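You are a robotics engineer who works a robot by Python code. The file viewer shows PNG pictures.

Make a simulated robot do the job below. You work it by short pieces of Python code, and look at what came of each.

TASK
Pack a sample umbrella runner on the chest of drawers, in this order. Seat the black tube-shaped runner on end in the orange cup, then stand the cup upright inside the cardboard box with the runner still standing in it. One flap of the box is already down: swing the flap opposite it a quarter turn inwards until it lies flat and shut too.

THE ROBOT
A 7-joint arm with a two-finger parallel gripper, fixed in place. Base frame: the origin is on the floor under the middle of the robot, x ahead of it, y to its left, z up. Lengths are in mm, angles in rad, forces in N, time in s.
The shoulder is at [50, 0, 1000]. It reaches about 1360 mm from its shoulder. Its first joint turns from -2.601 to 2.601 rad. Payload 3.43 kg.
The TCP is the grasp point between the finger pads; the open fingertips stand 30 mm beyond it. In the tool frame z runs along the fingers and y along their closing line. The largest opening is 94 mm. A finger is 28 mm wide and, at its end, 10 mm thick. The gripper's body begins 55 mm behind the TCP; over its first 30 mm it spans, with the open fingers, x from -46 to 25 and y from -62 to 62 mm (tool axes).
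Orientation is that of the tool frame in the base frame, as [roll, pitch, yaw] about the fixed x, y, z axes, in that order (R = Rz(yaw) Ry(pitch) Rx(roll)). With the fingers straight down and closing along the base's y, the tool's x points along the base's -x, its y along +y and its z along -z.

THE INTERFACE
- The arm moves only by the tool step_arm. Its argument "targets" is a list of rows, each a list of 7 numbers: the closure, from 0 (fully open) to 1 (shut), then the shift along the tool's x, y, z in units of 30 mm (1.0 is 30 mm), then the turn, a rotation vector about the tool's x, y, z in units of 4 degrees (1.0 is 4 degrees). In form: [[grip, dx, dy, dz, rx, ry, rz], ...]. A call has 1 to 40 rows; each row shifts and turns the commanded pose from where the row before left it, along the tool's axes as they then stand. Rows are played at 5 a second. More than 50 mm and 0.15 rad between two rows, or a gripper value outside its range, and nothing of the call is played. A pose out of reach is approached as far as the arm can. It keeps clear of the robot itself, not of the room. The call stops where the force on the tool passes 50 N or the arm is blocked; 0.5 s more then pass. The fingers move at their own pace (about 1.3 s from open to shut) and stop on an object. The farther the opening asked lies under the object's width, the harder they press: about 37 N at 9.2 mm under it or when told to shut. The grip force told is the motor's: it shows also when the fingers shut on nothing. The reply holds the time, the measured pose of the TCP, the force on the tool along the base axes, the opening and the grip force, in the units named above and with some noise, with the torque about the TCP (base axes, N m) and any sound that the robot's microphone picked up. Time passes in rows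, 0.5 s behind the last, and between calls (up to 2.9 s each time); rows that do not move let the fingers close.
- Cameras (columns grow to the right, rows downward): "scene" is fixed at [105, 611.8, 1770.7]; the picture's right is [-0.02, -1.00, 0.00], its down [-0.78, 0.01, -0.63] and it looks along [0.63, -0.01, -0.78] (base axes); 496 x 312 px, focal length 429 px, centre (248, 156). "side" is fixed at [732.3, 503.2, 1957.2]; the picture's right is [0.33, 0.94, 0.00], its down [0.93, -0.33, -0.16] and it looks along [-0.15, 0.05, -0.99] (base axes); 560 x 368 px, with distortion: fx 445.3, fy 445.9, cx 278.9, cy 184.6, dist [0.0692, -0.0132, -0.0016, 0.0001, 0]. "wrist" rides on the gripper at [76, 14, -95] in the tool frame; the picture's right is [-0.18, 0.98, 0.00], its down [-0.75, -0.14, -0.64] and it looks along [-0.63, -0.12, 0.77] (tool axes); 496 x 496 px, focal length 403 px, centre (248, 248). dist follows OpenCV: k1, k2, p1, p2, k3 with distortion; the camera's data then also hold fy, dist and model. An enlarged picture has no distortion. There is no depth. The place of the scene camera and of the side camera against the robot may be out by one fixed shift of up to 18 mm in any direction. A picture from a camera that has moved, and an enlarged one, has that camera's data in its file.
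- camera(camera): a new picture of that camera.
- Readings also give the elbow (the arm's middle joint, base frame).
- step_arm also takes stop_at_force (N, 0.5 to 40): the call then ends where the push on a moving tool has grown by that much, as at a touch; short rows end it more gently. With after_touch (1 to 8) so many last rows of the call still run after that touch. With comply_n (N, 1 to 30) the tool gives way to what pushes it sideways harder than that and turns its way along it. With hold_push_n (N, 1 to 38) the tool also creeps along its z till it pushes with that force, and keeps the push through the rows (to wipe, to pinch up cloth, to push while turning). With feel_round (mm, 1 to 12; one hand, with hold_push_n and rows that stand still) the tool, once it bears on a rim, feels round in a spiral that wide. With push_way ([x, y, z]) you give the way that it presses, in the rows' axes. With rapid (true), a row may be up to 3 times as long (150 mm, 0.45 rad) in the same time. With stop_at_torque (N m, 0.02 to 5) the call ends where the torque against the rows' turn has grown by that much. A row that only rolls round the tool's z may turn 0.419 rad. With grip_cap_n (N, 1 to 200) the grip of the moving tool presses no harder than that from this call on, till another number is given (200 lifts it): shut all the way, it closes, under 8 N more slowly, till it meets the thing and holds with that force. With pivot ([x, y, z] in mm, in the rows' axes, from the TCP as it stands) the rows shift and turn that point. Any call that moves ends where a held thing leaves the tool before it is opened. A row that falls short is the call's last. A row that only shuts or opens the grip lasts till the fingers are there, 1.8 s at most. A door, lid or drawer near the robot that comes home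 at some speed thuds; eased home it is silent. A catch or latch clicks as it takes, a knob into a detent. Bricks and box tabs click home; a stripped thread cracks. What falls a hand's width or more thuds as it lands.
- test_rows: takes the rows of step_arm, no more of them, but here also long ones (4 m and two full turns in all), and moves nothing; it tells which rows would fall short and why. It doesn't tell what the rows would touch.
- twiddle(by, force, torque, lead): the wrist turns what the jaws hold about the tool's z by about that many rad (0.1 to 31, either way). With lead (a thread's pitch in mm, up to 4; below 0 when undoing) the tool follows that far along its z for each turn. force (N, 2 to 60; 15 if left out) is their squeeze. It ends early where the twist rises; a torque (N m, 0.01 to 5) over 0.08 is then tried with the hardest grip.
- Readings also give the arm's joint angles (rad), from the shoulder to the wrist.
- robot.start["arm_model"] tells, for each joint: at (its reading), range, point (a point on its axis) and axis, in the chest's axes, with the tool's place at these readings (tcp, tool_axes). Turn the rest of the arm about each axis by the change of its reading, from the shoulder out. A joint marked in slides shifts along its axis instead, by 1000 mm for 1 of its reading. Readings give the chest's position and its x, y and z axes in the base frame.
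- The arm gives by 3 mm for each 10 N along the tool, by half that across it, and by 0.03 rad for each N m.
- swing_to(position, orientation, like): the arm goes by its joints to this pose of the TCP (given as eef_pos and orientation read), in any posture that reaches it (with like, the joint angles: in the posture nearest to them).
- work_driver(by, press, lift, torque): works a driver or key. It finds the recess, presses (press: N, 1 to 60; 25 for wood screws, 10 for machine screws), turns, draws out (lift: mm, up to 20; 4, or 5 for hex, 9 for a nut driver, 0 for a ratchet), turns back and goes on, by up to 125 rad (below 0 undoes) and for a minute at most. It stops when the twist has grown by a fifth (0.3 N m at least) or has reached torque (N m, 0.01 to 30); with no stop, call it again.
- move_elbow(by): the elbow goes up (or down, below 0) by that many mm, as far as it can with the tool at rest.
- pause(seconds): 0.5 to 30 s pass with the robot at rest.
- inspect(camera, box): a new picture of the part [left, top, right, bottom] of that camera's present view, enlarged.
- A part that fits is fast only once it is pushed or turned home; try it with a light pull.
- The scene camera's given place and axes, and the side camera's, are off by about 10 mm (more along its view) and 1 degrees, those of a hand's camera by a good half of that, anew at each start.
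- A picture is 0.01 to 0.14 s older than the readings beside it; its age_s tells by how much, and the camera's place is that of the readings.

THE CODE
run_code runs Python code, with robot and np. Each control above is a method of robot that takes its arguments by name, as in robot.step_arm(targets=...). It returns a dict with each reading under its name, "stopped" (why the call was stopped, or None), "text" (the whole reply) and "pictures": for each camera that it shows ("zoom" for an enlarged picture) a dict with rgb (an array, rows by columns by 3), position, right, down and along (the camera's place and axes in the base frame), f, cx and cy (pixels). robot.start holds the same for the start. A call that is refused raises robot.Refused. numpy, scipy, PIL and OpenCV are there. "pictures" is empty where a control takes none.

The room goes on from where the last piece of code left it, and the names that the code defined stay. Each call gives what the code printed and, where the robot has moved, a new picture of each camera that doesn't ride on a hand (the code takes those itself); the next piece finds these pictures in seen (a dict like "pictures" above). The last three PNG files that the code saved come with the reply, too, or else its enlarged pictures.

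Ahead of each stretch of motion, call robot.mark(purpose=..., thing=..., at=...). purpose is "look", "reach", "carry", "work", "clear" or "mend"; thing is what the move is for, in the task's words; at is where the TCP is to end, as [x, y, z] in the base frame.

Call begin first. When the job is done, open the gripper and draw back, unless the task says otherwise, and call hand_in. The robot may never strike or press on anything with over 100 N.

Request:
begin()

```text
The code runs in /workdir/runs/start0.
time: 0.0
eef_pos: [924.3, 347.4, 1187.0]
orientation: [3.142, 0.0, 3.14]
force: [-0.7, 0.6, 0.1]
wrist_torque: [0.0, 0.02, 0.03]
opening: 94.3
gripper_force: 0.1
joint angles: [-0.379, 1.962, 0.23, 0.286, 0.0, -1.962, 0.379]
elbow: [839.9, 312.3, 1349.9]
chest position: [-0.4, -0.4, 1000.0]
chest axes: [[1.0, 0.0, 0.0], [0.0, 1.0, 0.0], [0.0, 0.0, 1.0]]
at 0 s; pictures: scene, side
```

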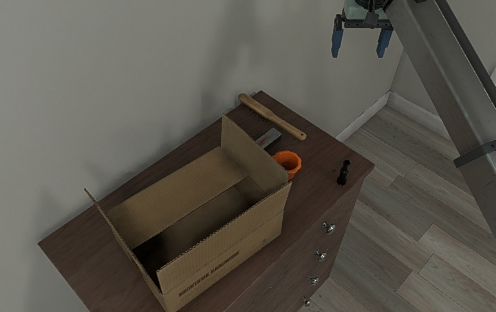

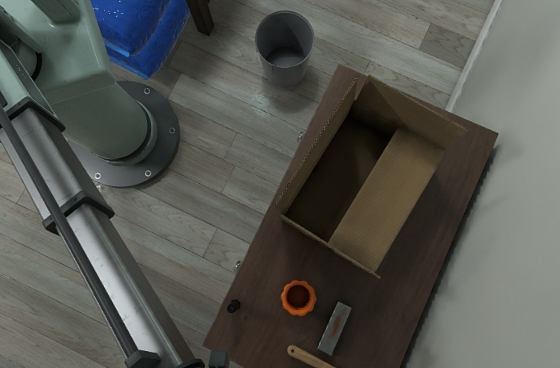

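```python
from PIL import Image
import cv2, json
print({k:v for k,v in robot.start.items() if k not in('pictures',)})
for k,p in robot.start['pictures'].items(): print(k,{a:b for a,b in p.items() if a!='rgb'})
def save(p,name,s=1):
    im=Image.fromarray(np.asarray(p['rgb']).astype(np.uint8))
    if s!=1: im=im.resize((int(im.width*s),int(im.height*s)),Image.BICUBIC)
    im.save(name)
z1=robot.inspect(camera='scene',box=[230,80,390,200])['pictures']['zoom']
z2=robot.inspect(camera='side',box=[200,258,360,368])['pictures']['zoom']
w0=robot.camera(camera='wrist')['pictures']['wrist']
for p in (z1,z2,w0): print({a:b for a,b in p.items() if a!='rgb'},np.asarray(p['rgb']).shape)
save(z1,'a.png');save(z2,'b.png');save(w0,'c.png')
```

```text
{'stopped': None, 'text': 'time: 0.0\neef_pos: [924.3, 347.4, 1187.0]\norientation: [3.142, 0.0, 3.14]\nforce: [-0.7, 0.6, 0.1]\nwrist_torque: [0.0, 0.02, 0.03]\nopening: 94.3\ngripper_force: 0.1\njoint angles: [-0.379, 1.962, 0.23, 0.286, 0.0, -1.962, 0.379]\nelbow: [839.9, 312.3, 1349.9]\nchest position: [-0.4, -0.4, 1000.0]\nchest axes: [[1.0, 0.0, 0.0], [0.0, 1.0, 0.0], [0.0, 0.0, 1.0]]', 'time': 0.0, 'eef_pos': [924.3, 347.4, 1187.0], 'orientation': [3.142, 0.0, 3.14], 'force': [-0.7, 0.6, 0.1], 'wrist_torque': [0.0, 0.02, 0.03], 'opening': 94.3, 'gripper_force': 0.1, 'joint angles': [-0.379, 1.962, 0.23, 0.286, 0.0, -1.962, 0.379], 'elbow': [839.9, 312.3, 1349.9], 'chest position': [-0.4, -0.4, 1000.0], 'chest axes': [[1.0, 0.0, 0.0], [0.0, 1.0, 0.0], [0.0, 0.0, 1.0]], 'arm_model': {'at': [-0.37804, 1.96123, 0.23073, 0.28711, 0.0, -1.96123, 0.37804], 'range': [[-2.56563, 2.56563], [0.66323, 2.40855], [0.0, 0.33161], [0.0, 0.33161], [-2.86234, 2.86234], [-2.00713, 2.00713], [-3.00197, 3.00197]], 'point': [[50.0, 0.0, -130.0], [50.0,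 0.0, 0.0], [574.9, 208.4, 232.5], [838.8, 313.2, 349.3], [838.8, 313.2, 349.3], [924.8, 347.3, 387.4], [924.8, 347.3, 322.4]], 'axis': [[0.0, 0.0, -1.0], [0.369, -0.9294, 0.0], [0.8595, 0.3413, 0.3806], [0.8595, 0.3413, 0.3806], [0.8595, 0.3413, 0.3806], [0.369, -0.9294, 0.0], [0.0, -0.0001, -1.0]], 'slides': [False, False, True, True, False, False, False], 'tcp': [924.8, 347.3, 187.4], 'tool_axes': [[-1.0, 0.0, 0.0], [0.0, 1.0, -0.0001], [0.0, -0.0001, -1.0]]}}
scene {'position': array([ 105. ,  611.8, 1770.7]), 'right': array([-0.0181, -0.9998,  0.    ]), 'down': array([-0.7757,  0.0141, -0.6309]), 'along': array([ 0.6308, -0.0114, -0.7758]), 'f': 428.6, 'cx': 248.0, 'cy': 156.0, 'age_s': 0.035}
wrist {'position': array([ 849.5,  360.1, 1281.5]), 'right': array([ 1.849e-01,  9.828e-01, -7.000e-04]), 'down': array([ 0.7532, -0.1414,  0.6424]), 'along': array([ 0.6312, -0.1193, -0.7664]), 'f': 403.4, 'cx': 248.0, 'cy': 248.0, 'age_s': 0.027}
side {'position': array([ 732.3,  503.2, 1957.2]), 'right': array([0.3314, 0.9435, 0.    ]), 'down': array([ 0.932 , -0.3273, -0.1559]), 'along': array([-0.1471,  0.0517, -0.9878]), 'f': 445.3, 'cx': 278.9, 'cy': 184.6, 'fy': 445.9, 'dist': array([ 0.0692, -0.0132, -0.0016,  0.0001,  0.    ]), 'model': 'radial', 'age_s': 0.046}
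{'position': array([ 105. ,  611.8, 1770.7]), 'right': array([-0.0181, -0.9998,  0.    ]), 'down': array([-0.7757,  0.0141, -0.6309]), 'along': array([ 0.6308, -0.0114, -0.7758]), 'f': 1114.4, 'cx': 86.8, 'cy': 197.6, 'age_s': 0.035} (312, 496, 3)
{'position': array([ 732.3,  503.2, 1957.2]), 'right': array([0.3314, 0.9435, 0.    ]), 'down': array([ 0.932 , -0.3273, -0.1559]), 'along': array([-0.1471,  0.0517, -0.9878]), 'f': 1515.3, 'cx': 276.2, 'cy': -248.7, 'age_s': 0.046} (369, 560, 3)
{'position': array([ 849.5,  360.1, 1281.5]), 'right': array([ 1.849e-01,  9.828e-01, -7.000e-04]), 'down': array([ 0.7532, -0.1414,  0.6424]), 'along': array([ 0.6312, -0.1193, -0.7664]), 'f': 403.4, 'cx': 248.0, 'cy': 248.0, 'age_s': 0.027} (496, 496, 3)
at 0 s; pictures: a.png, b.png, c.png
```

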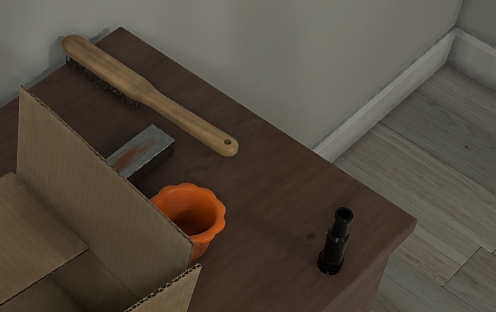

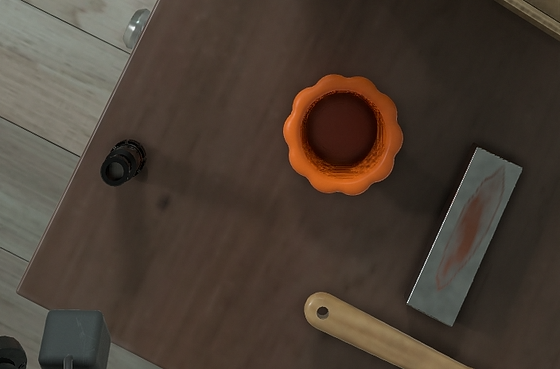

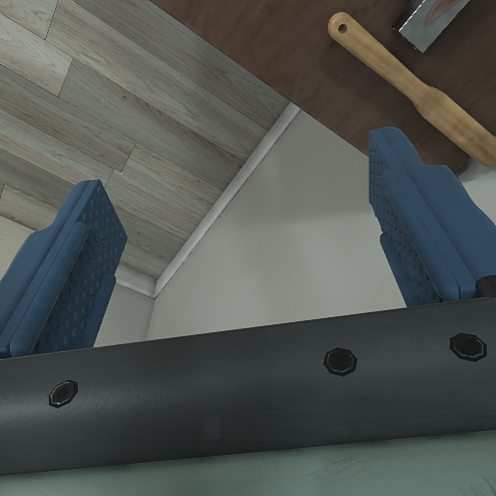

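```python
Z={}
def zoom(cam,box,name,s=2):
    p=robot.inspect(camera=cam,box=box)['pictures']['zoom']; Z[name]=p; save(p,name+'.png',s); 
    print(name,np.asarray(p['rgb']).shape,p['f'],p['cx'],p['cy'])
    return p
zoom('scene',[268,140,360,198],'s1');zoom('side',[222,268,322,334],'d1');zoom('scene',[70,100,310,312],'s2')
```

```text
s1 (312, 496, 3) 2305.6 -107.0 86.1
d1 (369, 560, 3) 2501.1 318.5 -465.3
s2 (312, 496, 3) 630.8 333.4 82.4
at 0 s; pictures: s1.png, d1.png, s2.png
```

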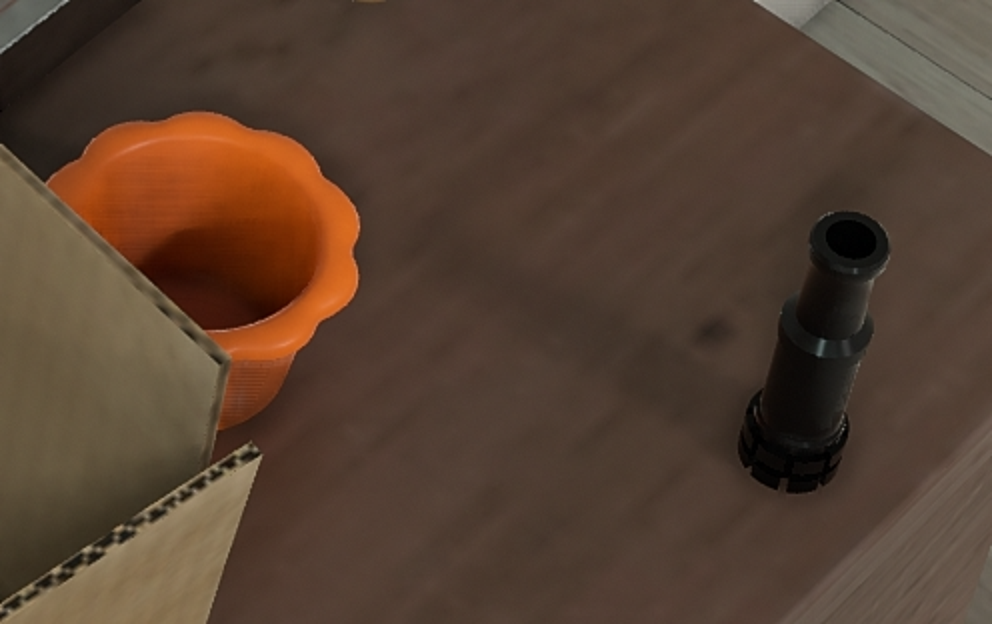

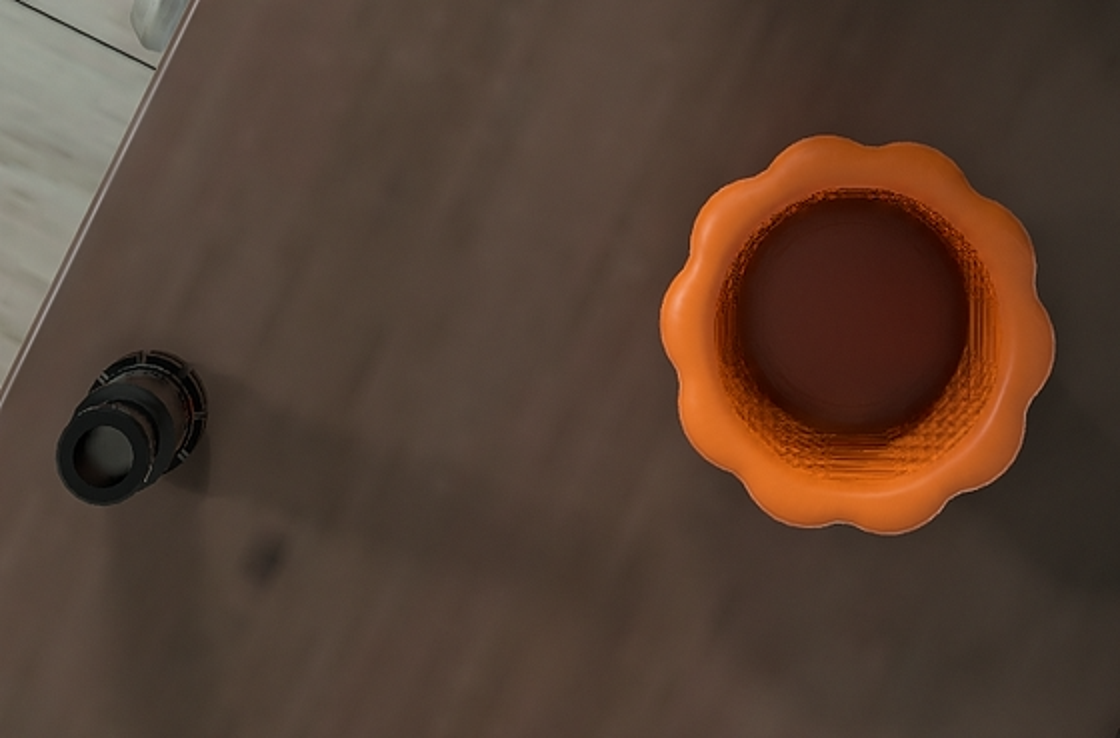

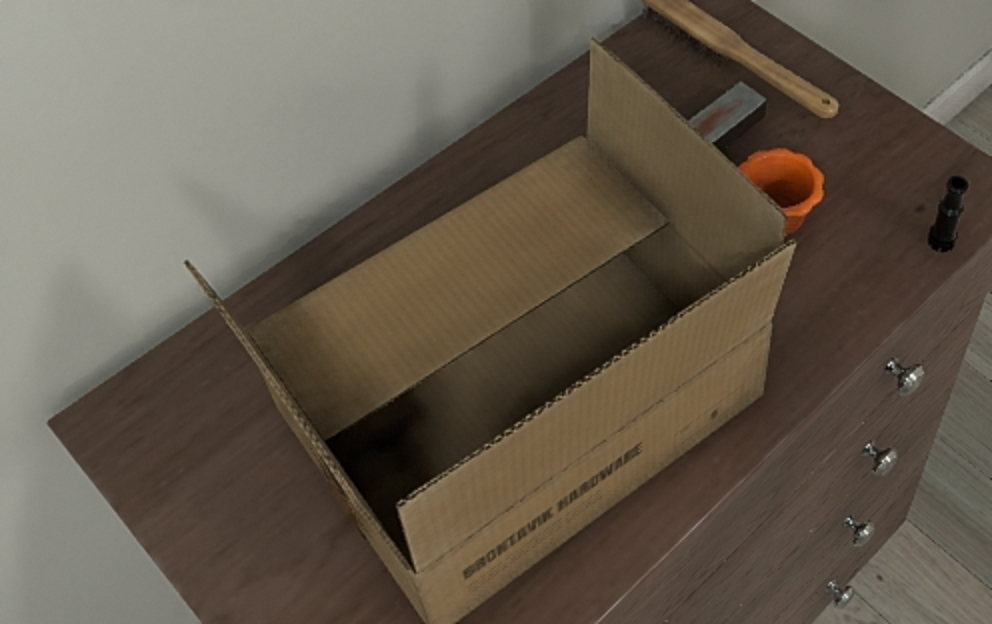

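```python
zoom('side',[200,60,530,290],'d2',2.5);zoom('scene',[315,0,415,66],'s3');zoom('side',[160,315,240,368],'d3')
```

```text
d2 (369, 560, 3) 720.4 144.5 199.5
s3 (312, 496, 3) 2026.1 -305.1 737.5
d3 (369, 560, 3) 3142.7 831.3 -911.5
at 0 s; pictures: d2.png, s3.png, d3.png
```

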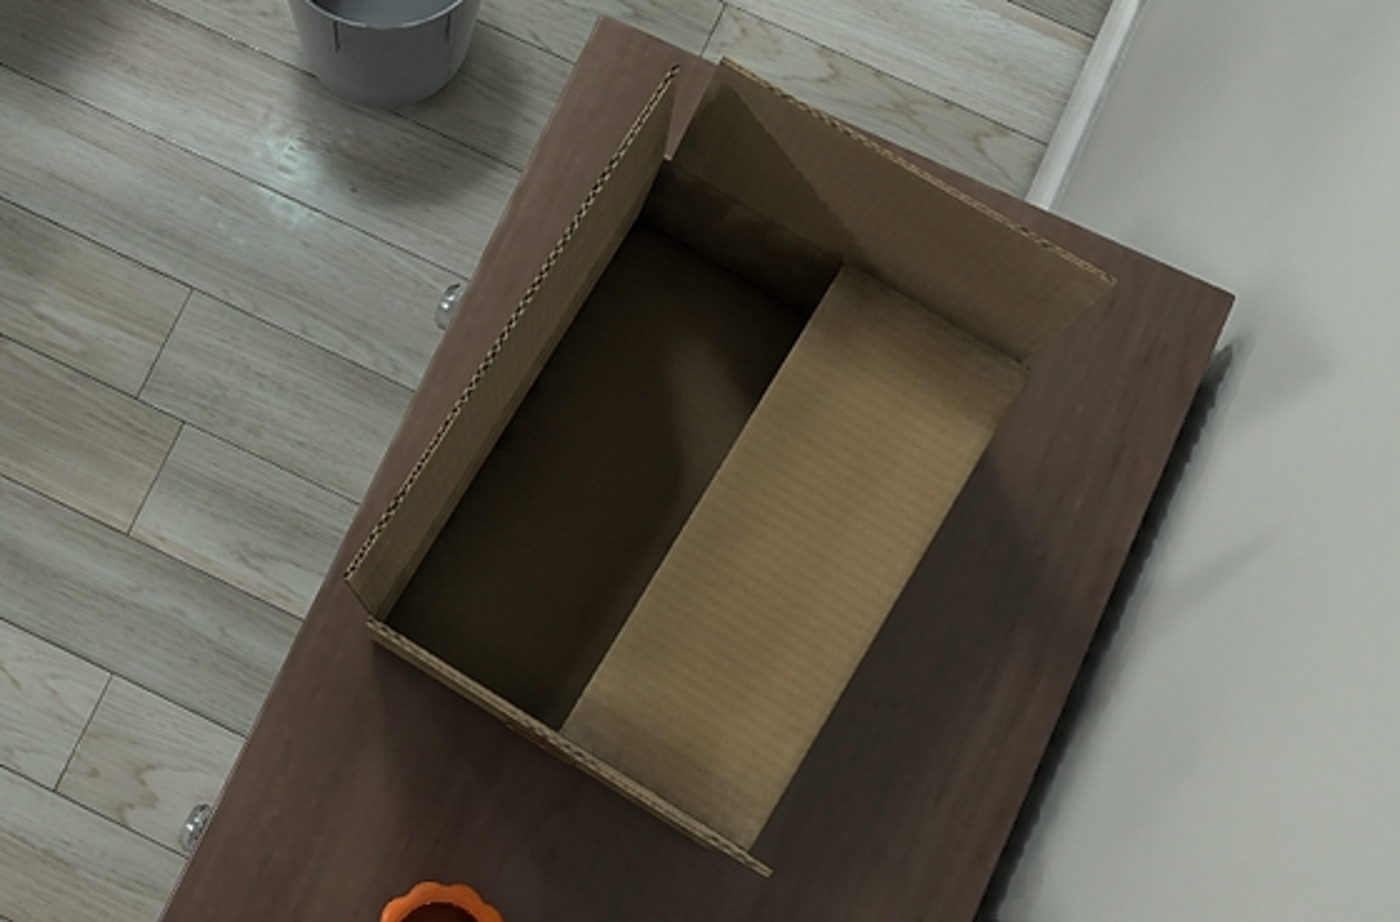

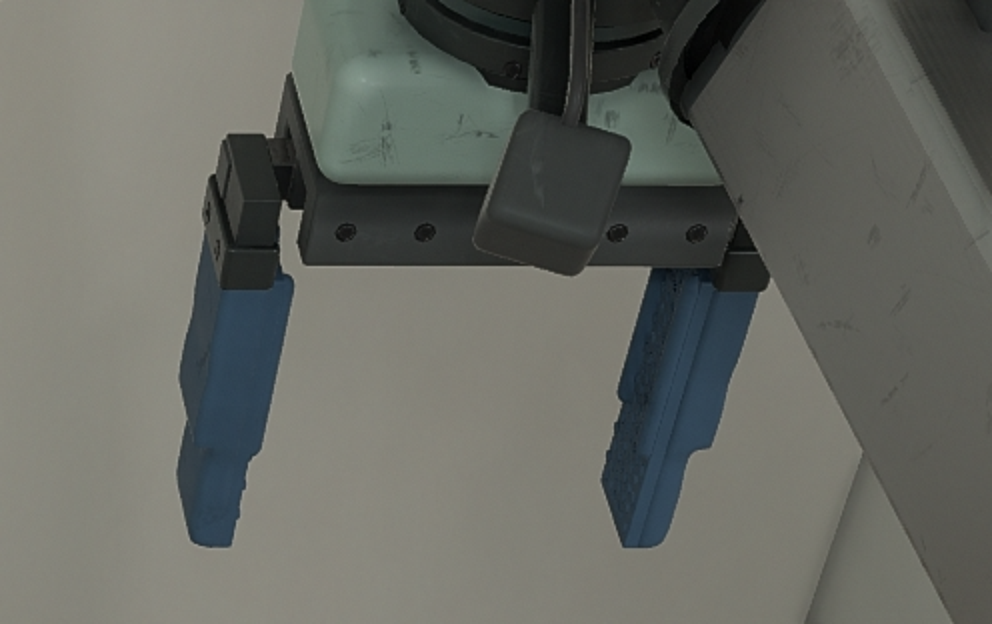

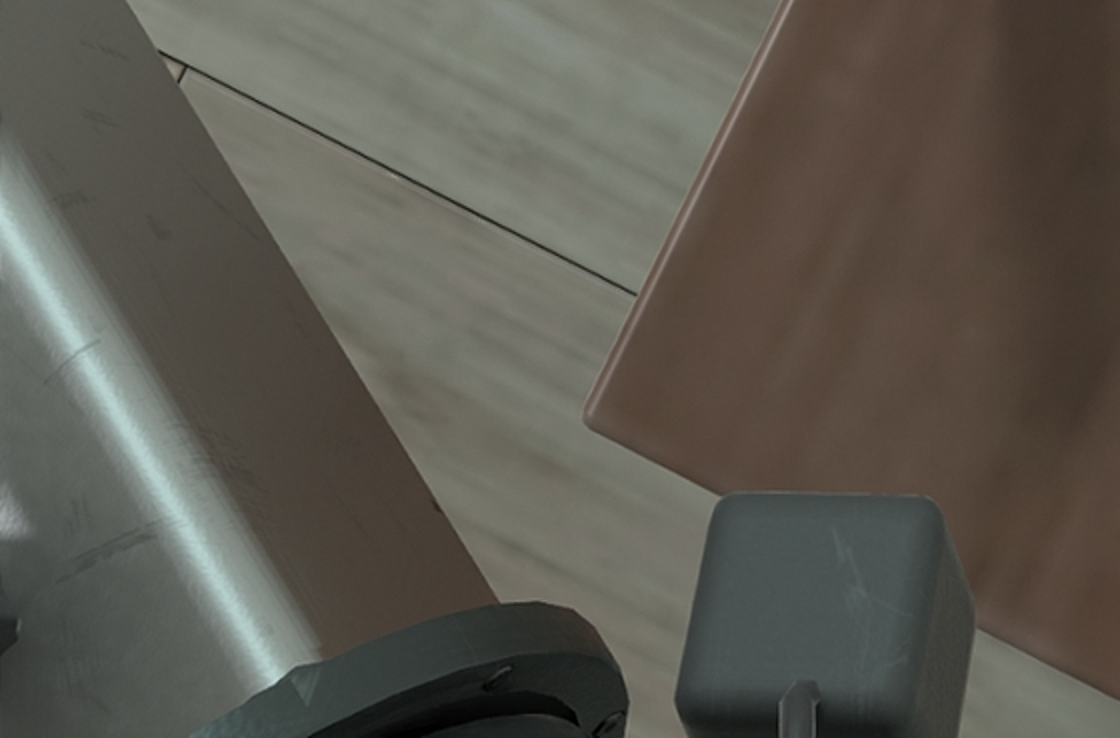

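```python
np.set_printoptions(precision=1,suppress=True)
Z['z1']=z1;Z['z2']=z2;Z['w0']=w0
def ray(p,u,v,s=1):
    d=p['along']+p['right']*(u/s-p['cx'])/p['f']+p['down']*(v/s-p['cy'])/p['f']
    return np.array(p['position'],float),d/np.linalg.norm(d)
def proj(p,X,s=1):
    d=np.asarray(X,float)-p['position']; z=d@p['along']
    return np.stack([(d@p['right']/z*p['f']+p['cx'])*s,(d@p['down']/z*p['f']+p['cy'])*s],-1)
def tri(rs):
    A=np.zeros((3,3));b=np.zeros(3)
    for o,d in rs:
        M=np.eye(3)-np.outer(d,d);A+=M;b+=M@o
    X=np.linalg.solve(A,b)
    return X,np.array([np.linalg.norm(np.cross(X-o,d)) for o,d in rs])
def onz(r,z):
    o,d=r;return o+d*(z-o[2])/d[2]
OBS={
'run_top':[('s1',850,238,2),('d1',103,456,2)],
'run_bot':[('s1',793,449,2),('d1',148,411,2)],
'cup_top':[('s1',200,231,2),('d1',857,335,2)],
'ch_FR':[('z1',417,219,1),('d3',583,421,2)],
'ch_BL':[('s2',47,421,2),('d2',1235,296,2.5)],
'hole':[('z1',228,141.5,1),('z2',322.5,312,1),('w0',342.5,28.5,1)],
'nf_tipR':[('s2',794,242,2),('d2',347,577,2.5)],
'nf_tipL':[('s2',400,504,2),('d2',677,66,2.5)],
'rf_tipN':[('s2',785,214,2),('d2',369,624,2.5)],
'rf_tipF':[('s2',593,39,2),('d2',772,873,2.5)],
'lf_tipF':[('s2',187,262,2),('d2',1114,281,2.5)],
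'ff_hingeL':[('s2',249,331,2),('d2',1028,366,2.5)],
'ff_hingeR':[('s2',586,137,2),('d2',752,852,2.5)],
'ff_tipR':[('s2',667,223,2),('d2',560,734,2.5)],
'nf_hingeL':[('s2',415,571,2),('d2',667,158,2.5)],
'nf_hingeR':[('s2',772,319,2),('d2',372,617,2.5)],
'stone1':[('z1',153,124,1),('z2',452,326,1)],
'stone2':[('z1',174.5,140,1),('z2',407,302,1),('w0',398.5,30,1)],
}
for k,o in OBS.items():
    X,e=tri([ray(Z[n],u,v,s) for n,u,v,s in o]);print(k,X,e)
T=np.array(robot.start['eef_pos'])
for d in ([-14,47,-30],[-14,-47,-30],[14,-47,-30],[-14,57,-30],[-14,-57,-30]):
    print(d,proj(Z['s3'],T+d,2),proj(w0,T+d))
print(proj(Z['s3'],w0['position'],2),proj(Z['d3'],w0['position'],2))
```

```text
run_top [809.6 346.1 874.3] [10.6 10.6]
run_bot [809.9 345.9 784.8] [11.5 11.5]
cup_top [842.2 503.2 840.8] [11.5 11.5]
ch_FR [875.2 235.7 778.3] [10.9 10.9]
ch_BL [ 623.9 1140.2  804. ] [10.8 10.8]
hole [959.1 443.9 817.7] [ 9.7 15.1  5.6]
nf_tipR [ 629.5  521.3 1038.9] [9.8 9.8]
nf_tipL [ 432.7  776.7 1048.2] [9. 9.]
rf_tipN [ 656.   524.8 1036.7] [9. 9.]
rf_tipF [ 840.6  670.7 1035.5] [12. 12.]
lf_tipF [ 618.   949.1 1044.3] [10.4 10.4]
ff_hingeL [633.6 939.5 927.2] [11.2 11.2]
ff_hingeR [839.9 685.2 913.7] [14.9 14.9]
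ff_tipR [742.2 610.2 912.3] [10.3 10.3]
nf_hingeL [442.1 789.7 918.5] [10. 10.]
nf_hingeR [642.6 529.6 916.6] [11.2 11.2]
stone1 [997.3 530.9 812.4] [13.1 13.1]
stone2 [975.5 504.  803.5] [10.3 14.9  4.8]
[-14, 47, -30] [222.7 487. ] [388.1 126.6]
[-14, -47, -30] [607.4 482.6] [112.5 174.3]
[14, -47, -30] [584.  412.5] [140.7 236.2]
[-14, 57, -30] [181.7 487.4] [420.2 121. ]
[-14, -57, -30] [648.3 482.1] [ 85.7 178.9]
[522.6 179.4] [722.2 733. ]
at 0 s; pictures: none, as the robot has not moved
```

```python
zoom('side',[60,75,210,200],'d4');zoom('wrist',[300,0,496,196],'w1');zoom('wrist',[0,150,196,346],'w2')
```

```text
d4 (369, 560, 3) 1324.6 702.4 323.2
w1 (496, 496, 3) 1020.9 -131.6 627.6
w2 (496, 496, 3) 1020.9 627.6 248.0
at 0 s; pictures: d4.png, w1.png, w2.png
```

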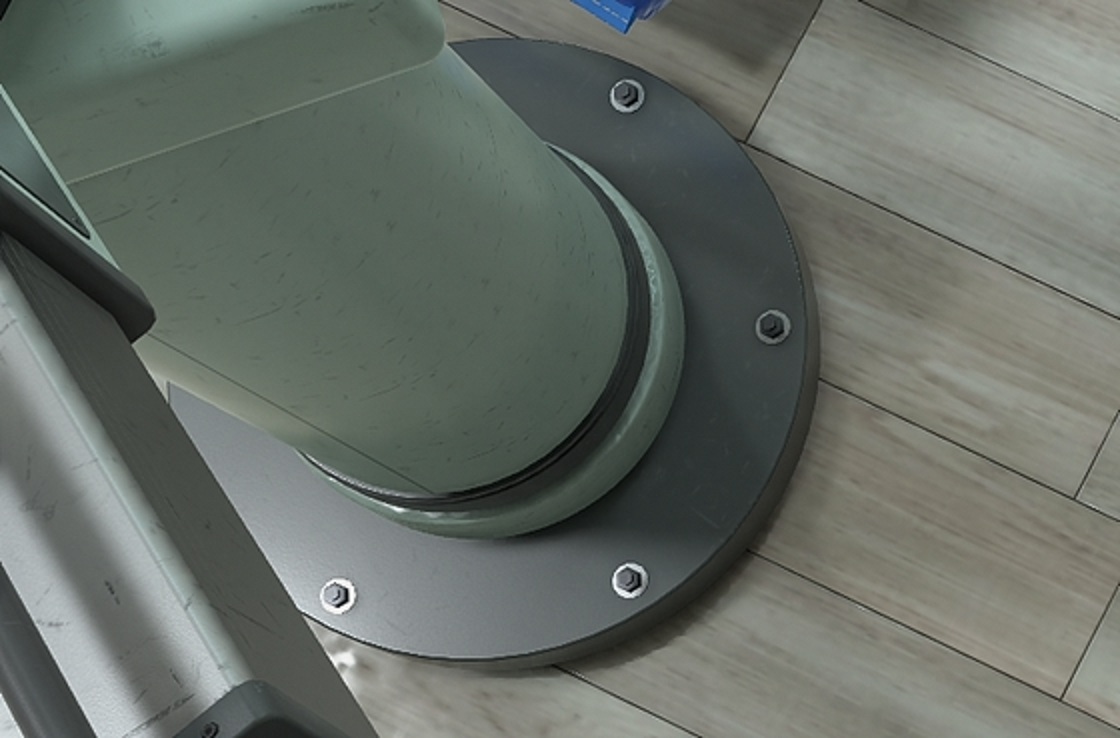

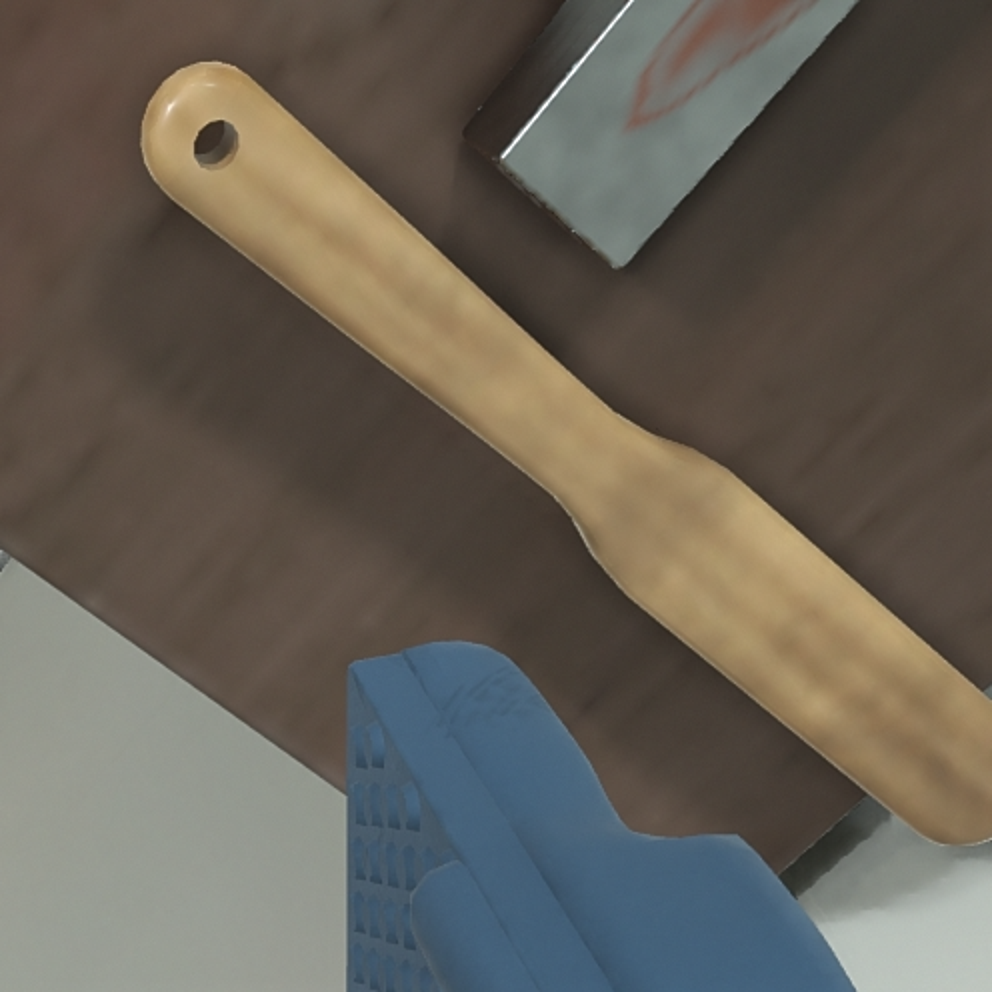

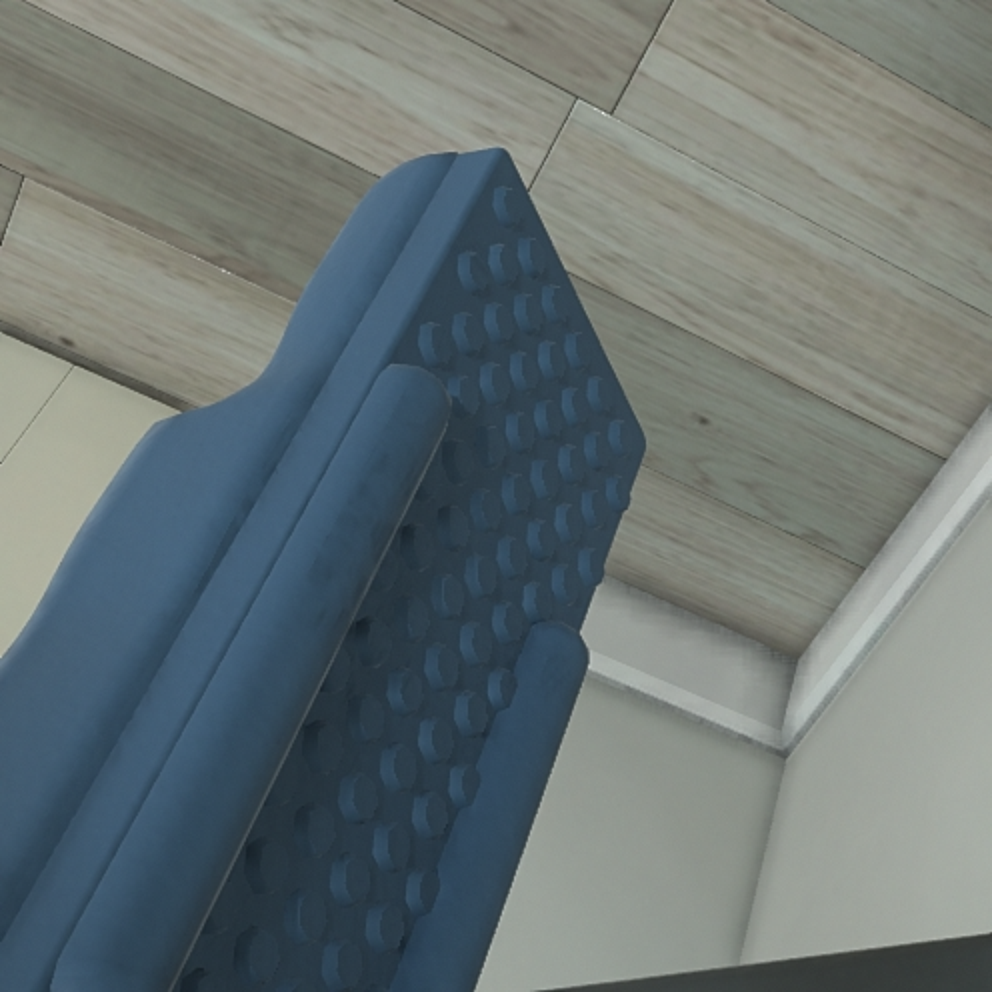

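```python
from scipy.spatial.transform import Rotation as Ro
from scipy.optimize import least_squares
B=np.array([onz(ray(Z['d4'],u,v,2),25) for u,v in [(626.5,96),(772.5,327),(630.5,581),(338,596)]])
print(B)
r=least_squares(lambda q:np.hypot(B[:,0]-q[0],B[:,1]-q[1])-q[2],[0,0,200]);print(r.x,r.fun,np.degrees(np.arctan2(B[:,1]-r.x[1],B[:,0]-r.x[0])))
def Rof(r): return Ro.from_euler('xyz',r['orientation']).as_matrix()
R0=Rof(robot.start);T0=np.array(robot.start['eef_pos'])
META={}
for n in Z:
    META[n]=('wrist',R0,T0) if n[0]=='w' else (('scene',None,None) if (n[0]=='s' or n=='z1') else ('side',None,None))
CI={'scene':0,'side':1,'wrist':2}
def corr(p,meta,c):
    k=CI[meta[0]];dp=c[6*k:6*k+3];dr=c[6*k+3:6*k+6]
    A=np.stack([p['right'],p['down'],p['along']],1)
    U,_,Vt=np.linalg.svd(A);A=U@Vt
    A2=A@Ro.from_rotvec(np.radians(dr)).as_matrix()
    q=dict(p);q['position']=p['position']+A@dp;q['right'],q['down'],q['along']=A2.T
    return q
OBS['hole']=[('z1',228,141.5,1),('z2',322.5,312,1),('w1',215,145,2)]
OBS['stone1']=[('z1',153,124,1),('z2',452,326,1),('w1',620,268,2)]
OBS['stone2']=[('z1',174.5,140,1),('z2',407,302,1),('w1',499,160,2)]
SIG={'ff_hingeR':3,'nf_hingeR':3,'ff_tipR':3,'run_bot':2,'cup_top':2,'ff_hingeL':3}
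# known tool-frame points: (pic,u,v,s,sx,sy)
FING=[('w1',348,661,2,1,1,R0,T0,47),('w2',505,147,2,1,-1,R0,T0,47),('w2',648,443,2,-1,-1,R0,T0,47),
('s3',232,547,2,1,1,R0,T0,47),('s3',623,547,2,1,-1,R0,T0,47),('s3',601,481,2,-1,-1,R0,T0,47)]
LEVEL=[('ch_FR','ch_BL',1),('ch_FR','run_bot',2),('nf_tipR','nf_tipL',1),('rf_tipN','rf_tipF',1),('stone1','stone2',1),('nf_hingeL','nf_hingeR',2)]
VERT=[('run_top','run_bot',1)]
def BA(usebase=None):
    names=list(OBS)
    X0=np.array([tri([ray(Z[n],u,v,s) for n,u,v,s in OBS[k]])[0] for k in names])
    def res(x,verbose=False):
        c=x[:18];fw=x[18:21];P=dict(zip(names,x[21:].reshape(-1,3)))
        C={n:corr(Z[n],META[n],c) for n in META};r=[]
        sg=np.array([12,12,16,.8,.8,.8]*2+[3.5,3.5,5,.5,.5,.5]);r+=list(c/sg)
        r+=list((fw-[14,0,30])/[1,0.7,1])
        for k in names:
            for n,u,v,s in OBS[k]:
                e=(proj(C[n],P[k],s)-[u,v])/s/C[n]['f']*np.linalg.norm(P[k]-C[n]['position'])
                sig=(0.7 if META[n][0]=='wrist' else 1.0)*SIG.get(k,1)
                r+=list(e/sig)
                if verbose and np.abs(e).max()>1.5: print('  res',k,n,e)
        for n,u,v,s,sx,sy,R,T,h in FING:
            X=T+R@np.array([sx*fw[0],sy*(h+fw[1]),fw[2]])
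            e=(proj(C[n],X,s)-[u,v])/s/C[n]['f']*np.linalg.norm(X-C[n]['position'])
            r+=list(e/0.6)
            if verbose: print('  fing',n,e)
        for a,b,s in LEVEL: r.append((P[a][2]-P[b][2])/s)
        for a,b,s in VERT: r+=list((P[a][:2]-P[b][:2])/s)
        if usebase is not None:
            B=np.array([onz(ray(C['d4'],u,v,2),25) for u,v in [(626.5,96),(338,596)]]).mean(0)
            r+=list((B[:2]-usebase)/5)
        return np.array(r)
    s=least_squares(res,np.r_[np.zeros(18),14,0,30,X0.ravel()],loss='soft_l1',f_scale=2)
    res(s.x,True);print('cost',s.cost);print(s.x[:18].reshape(3,6),s.x[18:21])
    cov=np.linalg.inv(s.jac.T@s.jac);sd=np.sqrt(np.diag(cov))[21:].reshape(-1,3)
    P=dict(zip(names,s.x[21:].reshape(-1,3)))
    for k,d in zip(names,sd): print(k,P[k],d)
    q=corr(Z['d4'],META['d4'],s.x[:18]);print('base',np.array([onz(ray(q,u,v,2),25) for u,v in [(626.5,96),(338,596)]]).mean(0))
    return s.x[:18],P
cal,P=BA()
```

```text
[[-153.7  184.7   25. ]
 [  57.2  235.9   25. ]
 [ 208.    79.1   25. ]
 [ 147.1 -128.6   25. ]]
[ -3.3  27.8 217.1] [ 0.2 -0.4  0.4 -0.2] [133.8  73.8  13.6 -46.1]
  res ff_hingeR s2 [-2.9 -0.6]
  res ff_hingeR d2 [-2.8  0.6]
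  res nf_hingeR d2 [-0.7  1.5]
  fing w1 [0.2 0.2]
  fing w2 [-0.1 -0. ]
  fing w2 [-0.1 -0.1]
  fing s3 [0.2 0.1]
  fing s3 [-0.1  0.2]
  fing s3 [-0.1 -0.3]
cost 8.195939220733843
[[ 1.6  0.3  5.7  0.8 -0.1 -0.6]
 [-9.   6.8  6.8 -0.1 -0.5  0.1]
 [ 4.6 -0.  -3.3  0.1  0.2  0.4]] [13.5  0.4 30. ]
run_top [810.2 341.2 901. ] [3.1 1.9 5.2]
run_bot [810.3 341.  814.4] [3.2 2.  6.2]
cup_top [841.8 494.2 865.8] [3.7 2.4 6.9]
ch_FR [872.9 235.  814. ] [3.5 2.6 6.1]
ch_BL [ 626.7 1119.5  813.9] [5.8 9.1 6.1]
hole [950.1 440.4 856.2] [3.3 1.6 5.9]
nf_tipR [ 634.4  512.1 1053. ] [3.7 2.5 4.3]
nf_tipL [ 439.2  763.3 1053.3] [5.5 5.  4.3]
rf_tipN [ 660.7  515.5 1049.9] [3.6 2.5 4.1]
rf_tipF [ 840.6  659.6 1049.8] [3.7 3.2 4.1]
lf_tipF [ 621.2  934.4 1049.3] [5.  6.4 4.5]
ff_hingeL [636.9 923.2 936.1] [5.4 6.9 7.5]
ff_hingeR [840.1 673.  930.7] [4.7 4.3 7.8]
ff_tipR [744.5 598.8 930. ] [4.4 3.5 7.7]
nf_hingeL [449.  774.3 929. ] [5.5 5.2 5. ]
nf_hingeR [648.4 519.3 929.5] [4.2 3.3 5.3]
stone1 [991.5 522.1 841.6] [3.8 2.3 6.2]
stone2 [966.7 497.7 841.3] [3.5 2.  6.2]
base [-3.4  1.5 25. ]
at 0 s; pictures: none, as the robot has not moved
```

```python
cal,P=BA(usebase=np.zeros(2))
def C(n): return corr(Z[n],META[n],cal)
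zt=P['ch_FR'][2]
def pz(n,u,v,s,z): return onz(ray(C(n),u,v,s),z)
zc=P['cup_top'][2]
print('cup outer',np.linalg.norm(pz('d1',660,318,2,zc)-pz('d1',1055,348,2,zc)),'inner',np.linalg.norm(pz('d1',715,330,2,zc)-pz('d1',1003,335,2,zc)),'floor',np.linalg.norm(pz('d1',738,315,2,zt+3)-pz('d1',968,315,2,zt+3)),pz('d1',853,315,2,zt+3))
zr=P['run_top'][2]
print('run top',np.linalg.norm(pz('d1',56,456,2,zr)-pz('d1',150,456,2,zr)))
def wid(n,a,b,X,s=2): return np.hypot(a[0]-b[0],a[1]-b[1])/s/Z[n]['f']*((X-C(n)['position'])@C(n)['along'])
print('top',wid('s1',(809,235),(890,245),P['run_top']),'neck',wid('s1',(803,290),(870,300),P['run_top']-[0,0,15]),'collar',wid('s1',(778,320),(874,332),P['run_top']-[0,0,30]),'body',wid('s1',(768,380),(855,392),P['run_top']-[0,0,55]),'base',wid('s1',(738,440),(850,450),P['run_bot']))
u=P['nf_tipL']-P['nf_tipR'];u[2]=0;L=np.linalg.norm(u);u/=L;v=np.array([u[1],-u[0],0]);print(L,u*100,v*100,np.degrees(np.arctan2(v[1],v[0])))
O=P['nf_hingeR'].copy()
for k in P: print(k,np.array([(P[k]-O)@u,(P[k]-O)@v,P[k][2]]))
for nm,a in [('ffL tip',(843,262)),('ffR tip',(560,734)),('ffL h',(1028,366)),('ffR h',(752,852))]:
    X=pz('d2',*a,2.5,931);print(nm,(X-O)@u,(X-O)@v)
for nm,a in [('floorNL',(641,217)),('floorNR',(385,624))]:
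    X=pz('d2',*a,2.5,zt+4);print(nm,(X-O)@u,(X-O)@v)
for nm,a in [('botR',(764,393)),('botL',(428,624))]:
    X=pz('s2',*a,2,zt);print(nm,(X-O)@u,(X-O)@v)
X=pz('d2',722,59,2.5,1050);print('lf tipN',(X-O)@u,(X-O)@v)
for h in (0,10,20,30,40,50,60,70,80,87): print(h,proj(C('s1'),P['run_bot']+[0,0,h],2))
```

```text
res ff_hingeR s2 [-3.  -0.6]
  res ff_hingeR d2 [-2.8  0.6]
  res nf_hingeR s2 [-1.2  1.5]
  res nf_hingeR d2 [-0.7  1.5]
  fing w1 [0.2 0.1]
  fing w2 [-0.1 -0. ]
  fing w2 [-0.  -0.1]
  fing s3 [0.2 0.1]
  fing s3 [-0.1  0.2]
  fing s3 [-0.1 -0.3]
cost 8.256641404046082
[[ 2.7  0.7  6.9  0.8 -0.1 -0.7]
 [-9.5  5.8  7.8 -0.2 -0.5  0. ]
 [ 4.6 -0.1 -3.1  0.1  0.2  0.4]] [13.5  0.4 30. ]
run_top [810.6 341.  901. ] [2.9 1.5 5.1]
run_bot [810.8 340.8 814.5] [2.9 1.7 6.2]
cup_top [842.  493.8 865.9] [3.6 2.1 6.8]
ch_FR [873.5 234.9 814.1] [3.  2.3 6.1]
ch_BL [ 626.5 1118.3  814. ] [4.9 8.3 6.1]
hole [950.3 440.3 856.4] [3.1 1.5 5.9]
nf_tipR [ 634.6  511.6 1053. ] [3.6 2.  4.2]
nf_tipL [ 439.4  762.3 1053.3] [5.1 3.9 4.2]
rf_tipN [ 660.8  515.1 1050. ] [3.5 2.  3.9]
rf_tipF [ 840.4  659.1 1049.9] [3.6 2.9 3.9]
lf_tipF [ 620.9  933.3 1049.3] [4.6 5.5 4.3]
ff_hingeL [636.8 922.2 936.2] [4.9 6.2 7.4]
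ff_hingeR [840.1 672.5 930.8] [4.5 4.  7.7]
ff_tipR [744.6 598.3 930.1] [4.2 3.2 7.7]
nf_hingeL [449.3 773.3 929. ] [5.  4.1 5. ]
nf_hingeR [648.7 518.7 929.5] [4.  2.8 5.3]
stone1 [991.7 521.9 841.7] [3.7 2.2 6.2]
stone2 [966.9 497.5 841.4] [3.4 2.  6.2]
base [-0.7  0.4 25. ]
cup outer 83.38045129646609 inner 60.66333291880414 floor 50.65822203304386 [842.6 494.5 817.1]
run top 19.135172952867403
top 19.742570734256677 neck 16.55569119286167 collar 23.88555259687175 body 22.047505827789138 base 28.819672427806115
317.70231152376965 [-61.4  78.9   0. ] [78.9 61.4  0. ] 37.90414653413631
run_top [-239.7   18.6  901. ]
run_bot [-240.    18.5  814.5]
cup_top [-138.4  137.2  865.9]
ch_FR [-362.     3.   814.1]
ch_BL [486.7 350.8 814. ]
hole [-247.2  189.8  856.4]
nf_tipR [   3.   -15.6 1053. ]
nf_tipL [ 320.7  -15.6 1053.3]
rf_tipN [ -10.3    7.3 1050. ]
rf_tipF [  -7.   237.5 1049.9]
lf_tipF [ 344.2  232.7 1049.3]
ff_hingeL [325.6 238.4 936.2]
ff_hingeR [  3.8 245.4 930.8]
ff_tipR [  3.9 124.5 930.1]
nf_hingeL [323.3  -1.  929. ]
nf_hingeR [  0.    0.  929.5]
stone1 [-208.2  272.5  841.7]
stone2 [-212.2  238.   841.4]
ffL tip 324.0482559417223 118.61068383913177
ffR tip 3.2693895510111393 123.8587010575072
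ffL h 327.98054429829546 239.61110615348142
ffR h 5.667174278296269 247.3762023589626
floorNL 323.50709658920147 0.4781461982744069
floorNR 10.508093154466978 3.434363428212174
botR -3.0933898262666504 -0.08961005281820326
botL 325.71059378317705 7.740118677774268
lf tipN 338.3416194154411 1.7545154604402435
0 [789.7 451. ]
10 [796.5 427.6]
20 [803.4 403.9]
30 [810.4 379.8]
40 [817.4 355.5]
50 [824.6 330.8]
60 [831.8 305.8]
70 [839.2 280.5]
80 [846.6 254.8]
87 [851.9 236.6]
at 0 s; pictures: none, as the robot has not moved
```

```python
from scipy.spatial.transform import Slerp
def Rdown(th):
    t=np.radians(th);x=np.array([np.cos(t),np.sin(t),0]);z=np.array([0,0,-1.]);return np.stack([x,np.cross(z,x),z],1)
ST={'p':T0.copy(),'R':R0.copy(),'g':0.0}
def rows_from(poses):
    p,R=ST['p'],ST['R'];rows=[]
    for q,Q,g in poses:
        rows.append([float(g)]+list(R.T@(np.asarray(q)-p)/30)+list(np.degrees(Ro.from_matrix(R.T@Q).as_rotvec())/4));p,R=np.asarray(q,float),Q
    return [[float(a) for a in r] for r in rows]
def ease(n,a=0.25):
    t=(np.arange(n)+.5)/n;w=np.minimum(1,np.minimum(t,1-t)/a+0.1);s=np.cumsum(w);return s/s[-1]
def line(q,Q,g,n,fr=None):
    p,R,g0=fr if fr is not None else (ST['p'],ST['R'],ST['g'])
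    rv=Ro.from_matrix(R.T@Q).as_rotvec()
    return [(p+(np.asarray(q,float)-p)*s,R@Ro.from_rotvec(rv*s).as_matrix(),g0+(g-g0)*s) for s in ease(n)]
def go(poses,**kw):
    global last
    last=robot.step_arm(targets=rows_from(poses),**kw)
    print(last['text'])
    if last['stopped']: ST.update(p=np.array(last['eef_pos']),R=Rof(last),g=poses[-1][2]);print('STOPPED',last['stopped'])
    else: ST.update(p=np.array(poses[-1][0],float),R=poses[-1][1],g=poses[-1][2])
    print('cmd-meas',ST['p']-last['eef_pos'],np.degrees(Ro.from_matrix(ST['R'].T@Rof(last)).as_rotvec()))
    return last
def shot(cam,name,box=None,s=2):
    r=robot.camera(camera=cam) if box is None else robot.inspect(camera=cam,box=box)
    p=r['pictures'][cam if box is None else 'zoom'];Z[name]=p
    rr=r if 'eef_pos' in r else last
    META[name]=(cam,Rof(rr),np.array(rr['eef_pos']));save(p,name+'.png',s);return p
ps=line([811,341,1000],Rdown(270),0.4,15)
print(robot.test_rows(targets=rows_from(ps))['text'])
robot.mark(purpose='reach',thing='black tube-shaped runner',at=[811,341,905])
go(ps);shot('wrist','w3')
```

```text
every row is in reach
time: 3.5
eef_pos: [811.4, 341.3, 1000.0]
orientation: [-3.141, 0.002, -1.57]
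force: [-1.1, -0.6, 0.7]
wrist_torque: [-0.01, -0.02, -0.01]
opening: 56.8
gripper_force: 0.1
joint angles: [-0.421, 1.806, 0.152, 0.204, 0.0, -1.805, -1.148]
elbow: [720.7, 297.8, 1177.3]
joints allow a turn about the tool's z of: [4.014, -1.745]
chest position: [-0.4, -0.4, 1000.0]
chest axes: [[1.0, 0.0, 0.0], [0.0, 1.0, 0.0], [0.0, 0.0, 1.0]]
cmd-meas [-0.4 -0.3  0. ] [ 0.  -0.1 -0. ]
at 4 s; pictures: scene, side, w3.png
```

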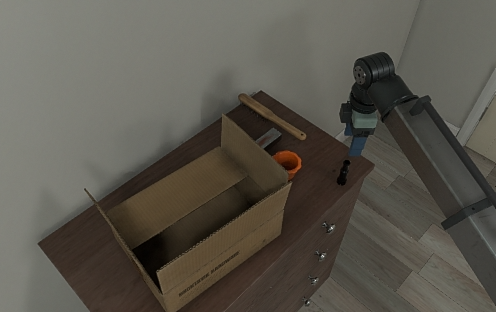

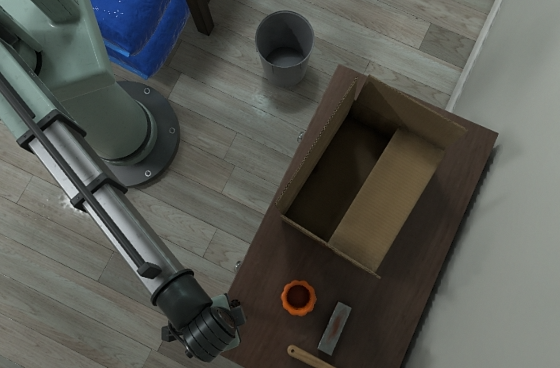

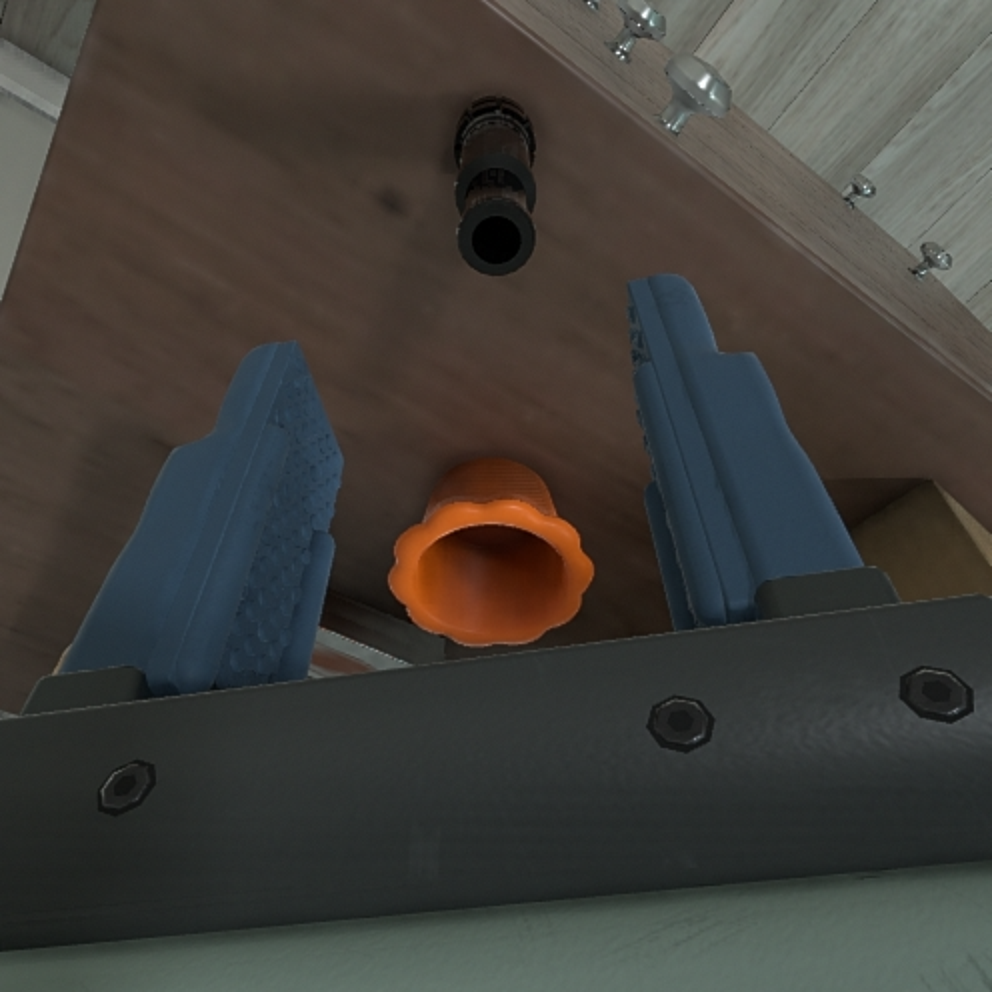

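```python
L1=last
shot('scene','s4',[290,40,496,170],2.5);shot('side','d5',[110,250,290,368],2.5);shot('wrist','w4',[185,218,305,338])
```

```text
at 4 s; pictures: s4.png, d5.png, w4.png
```

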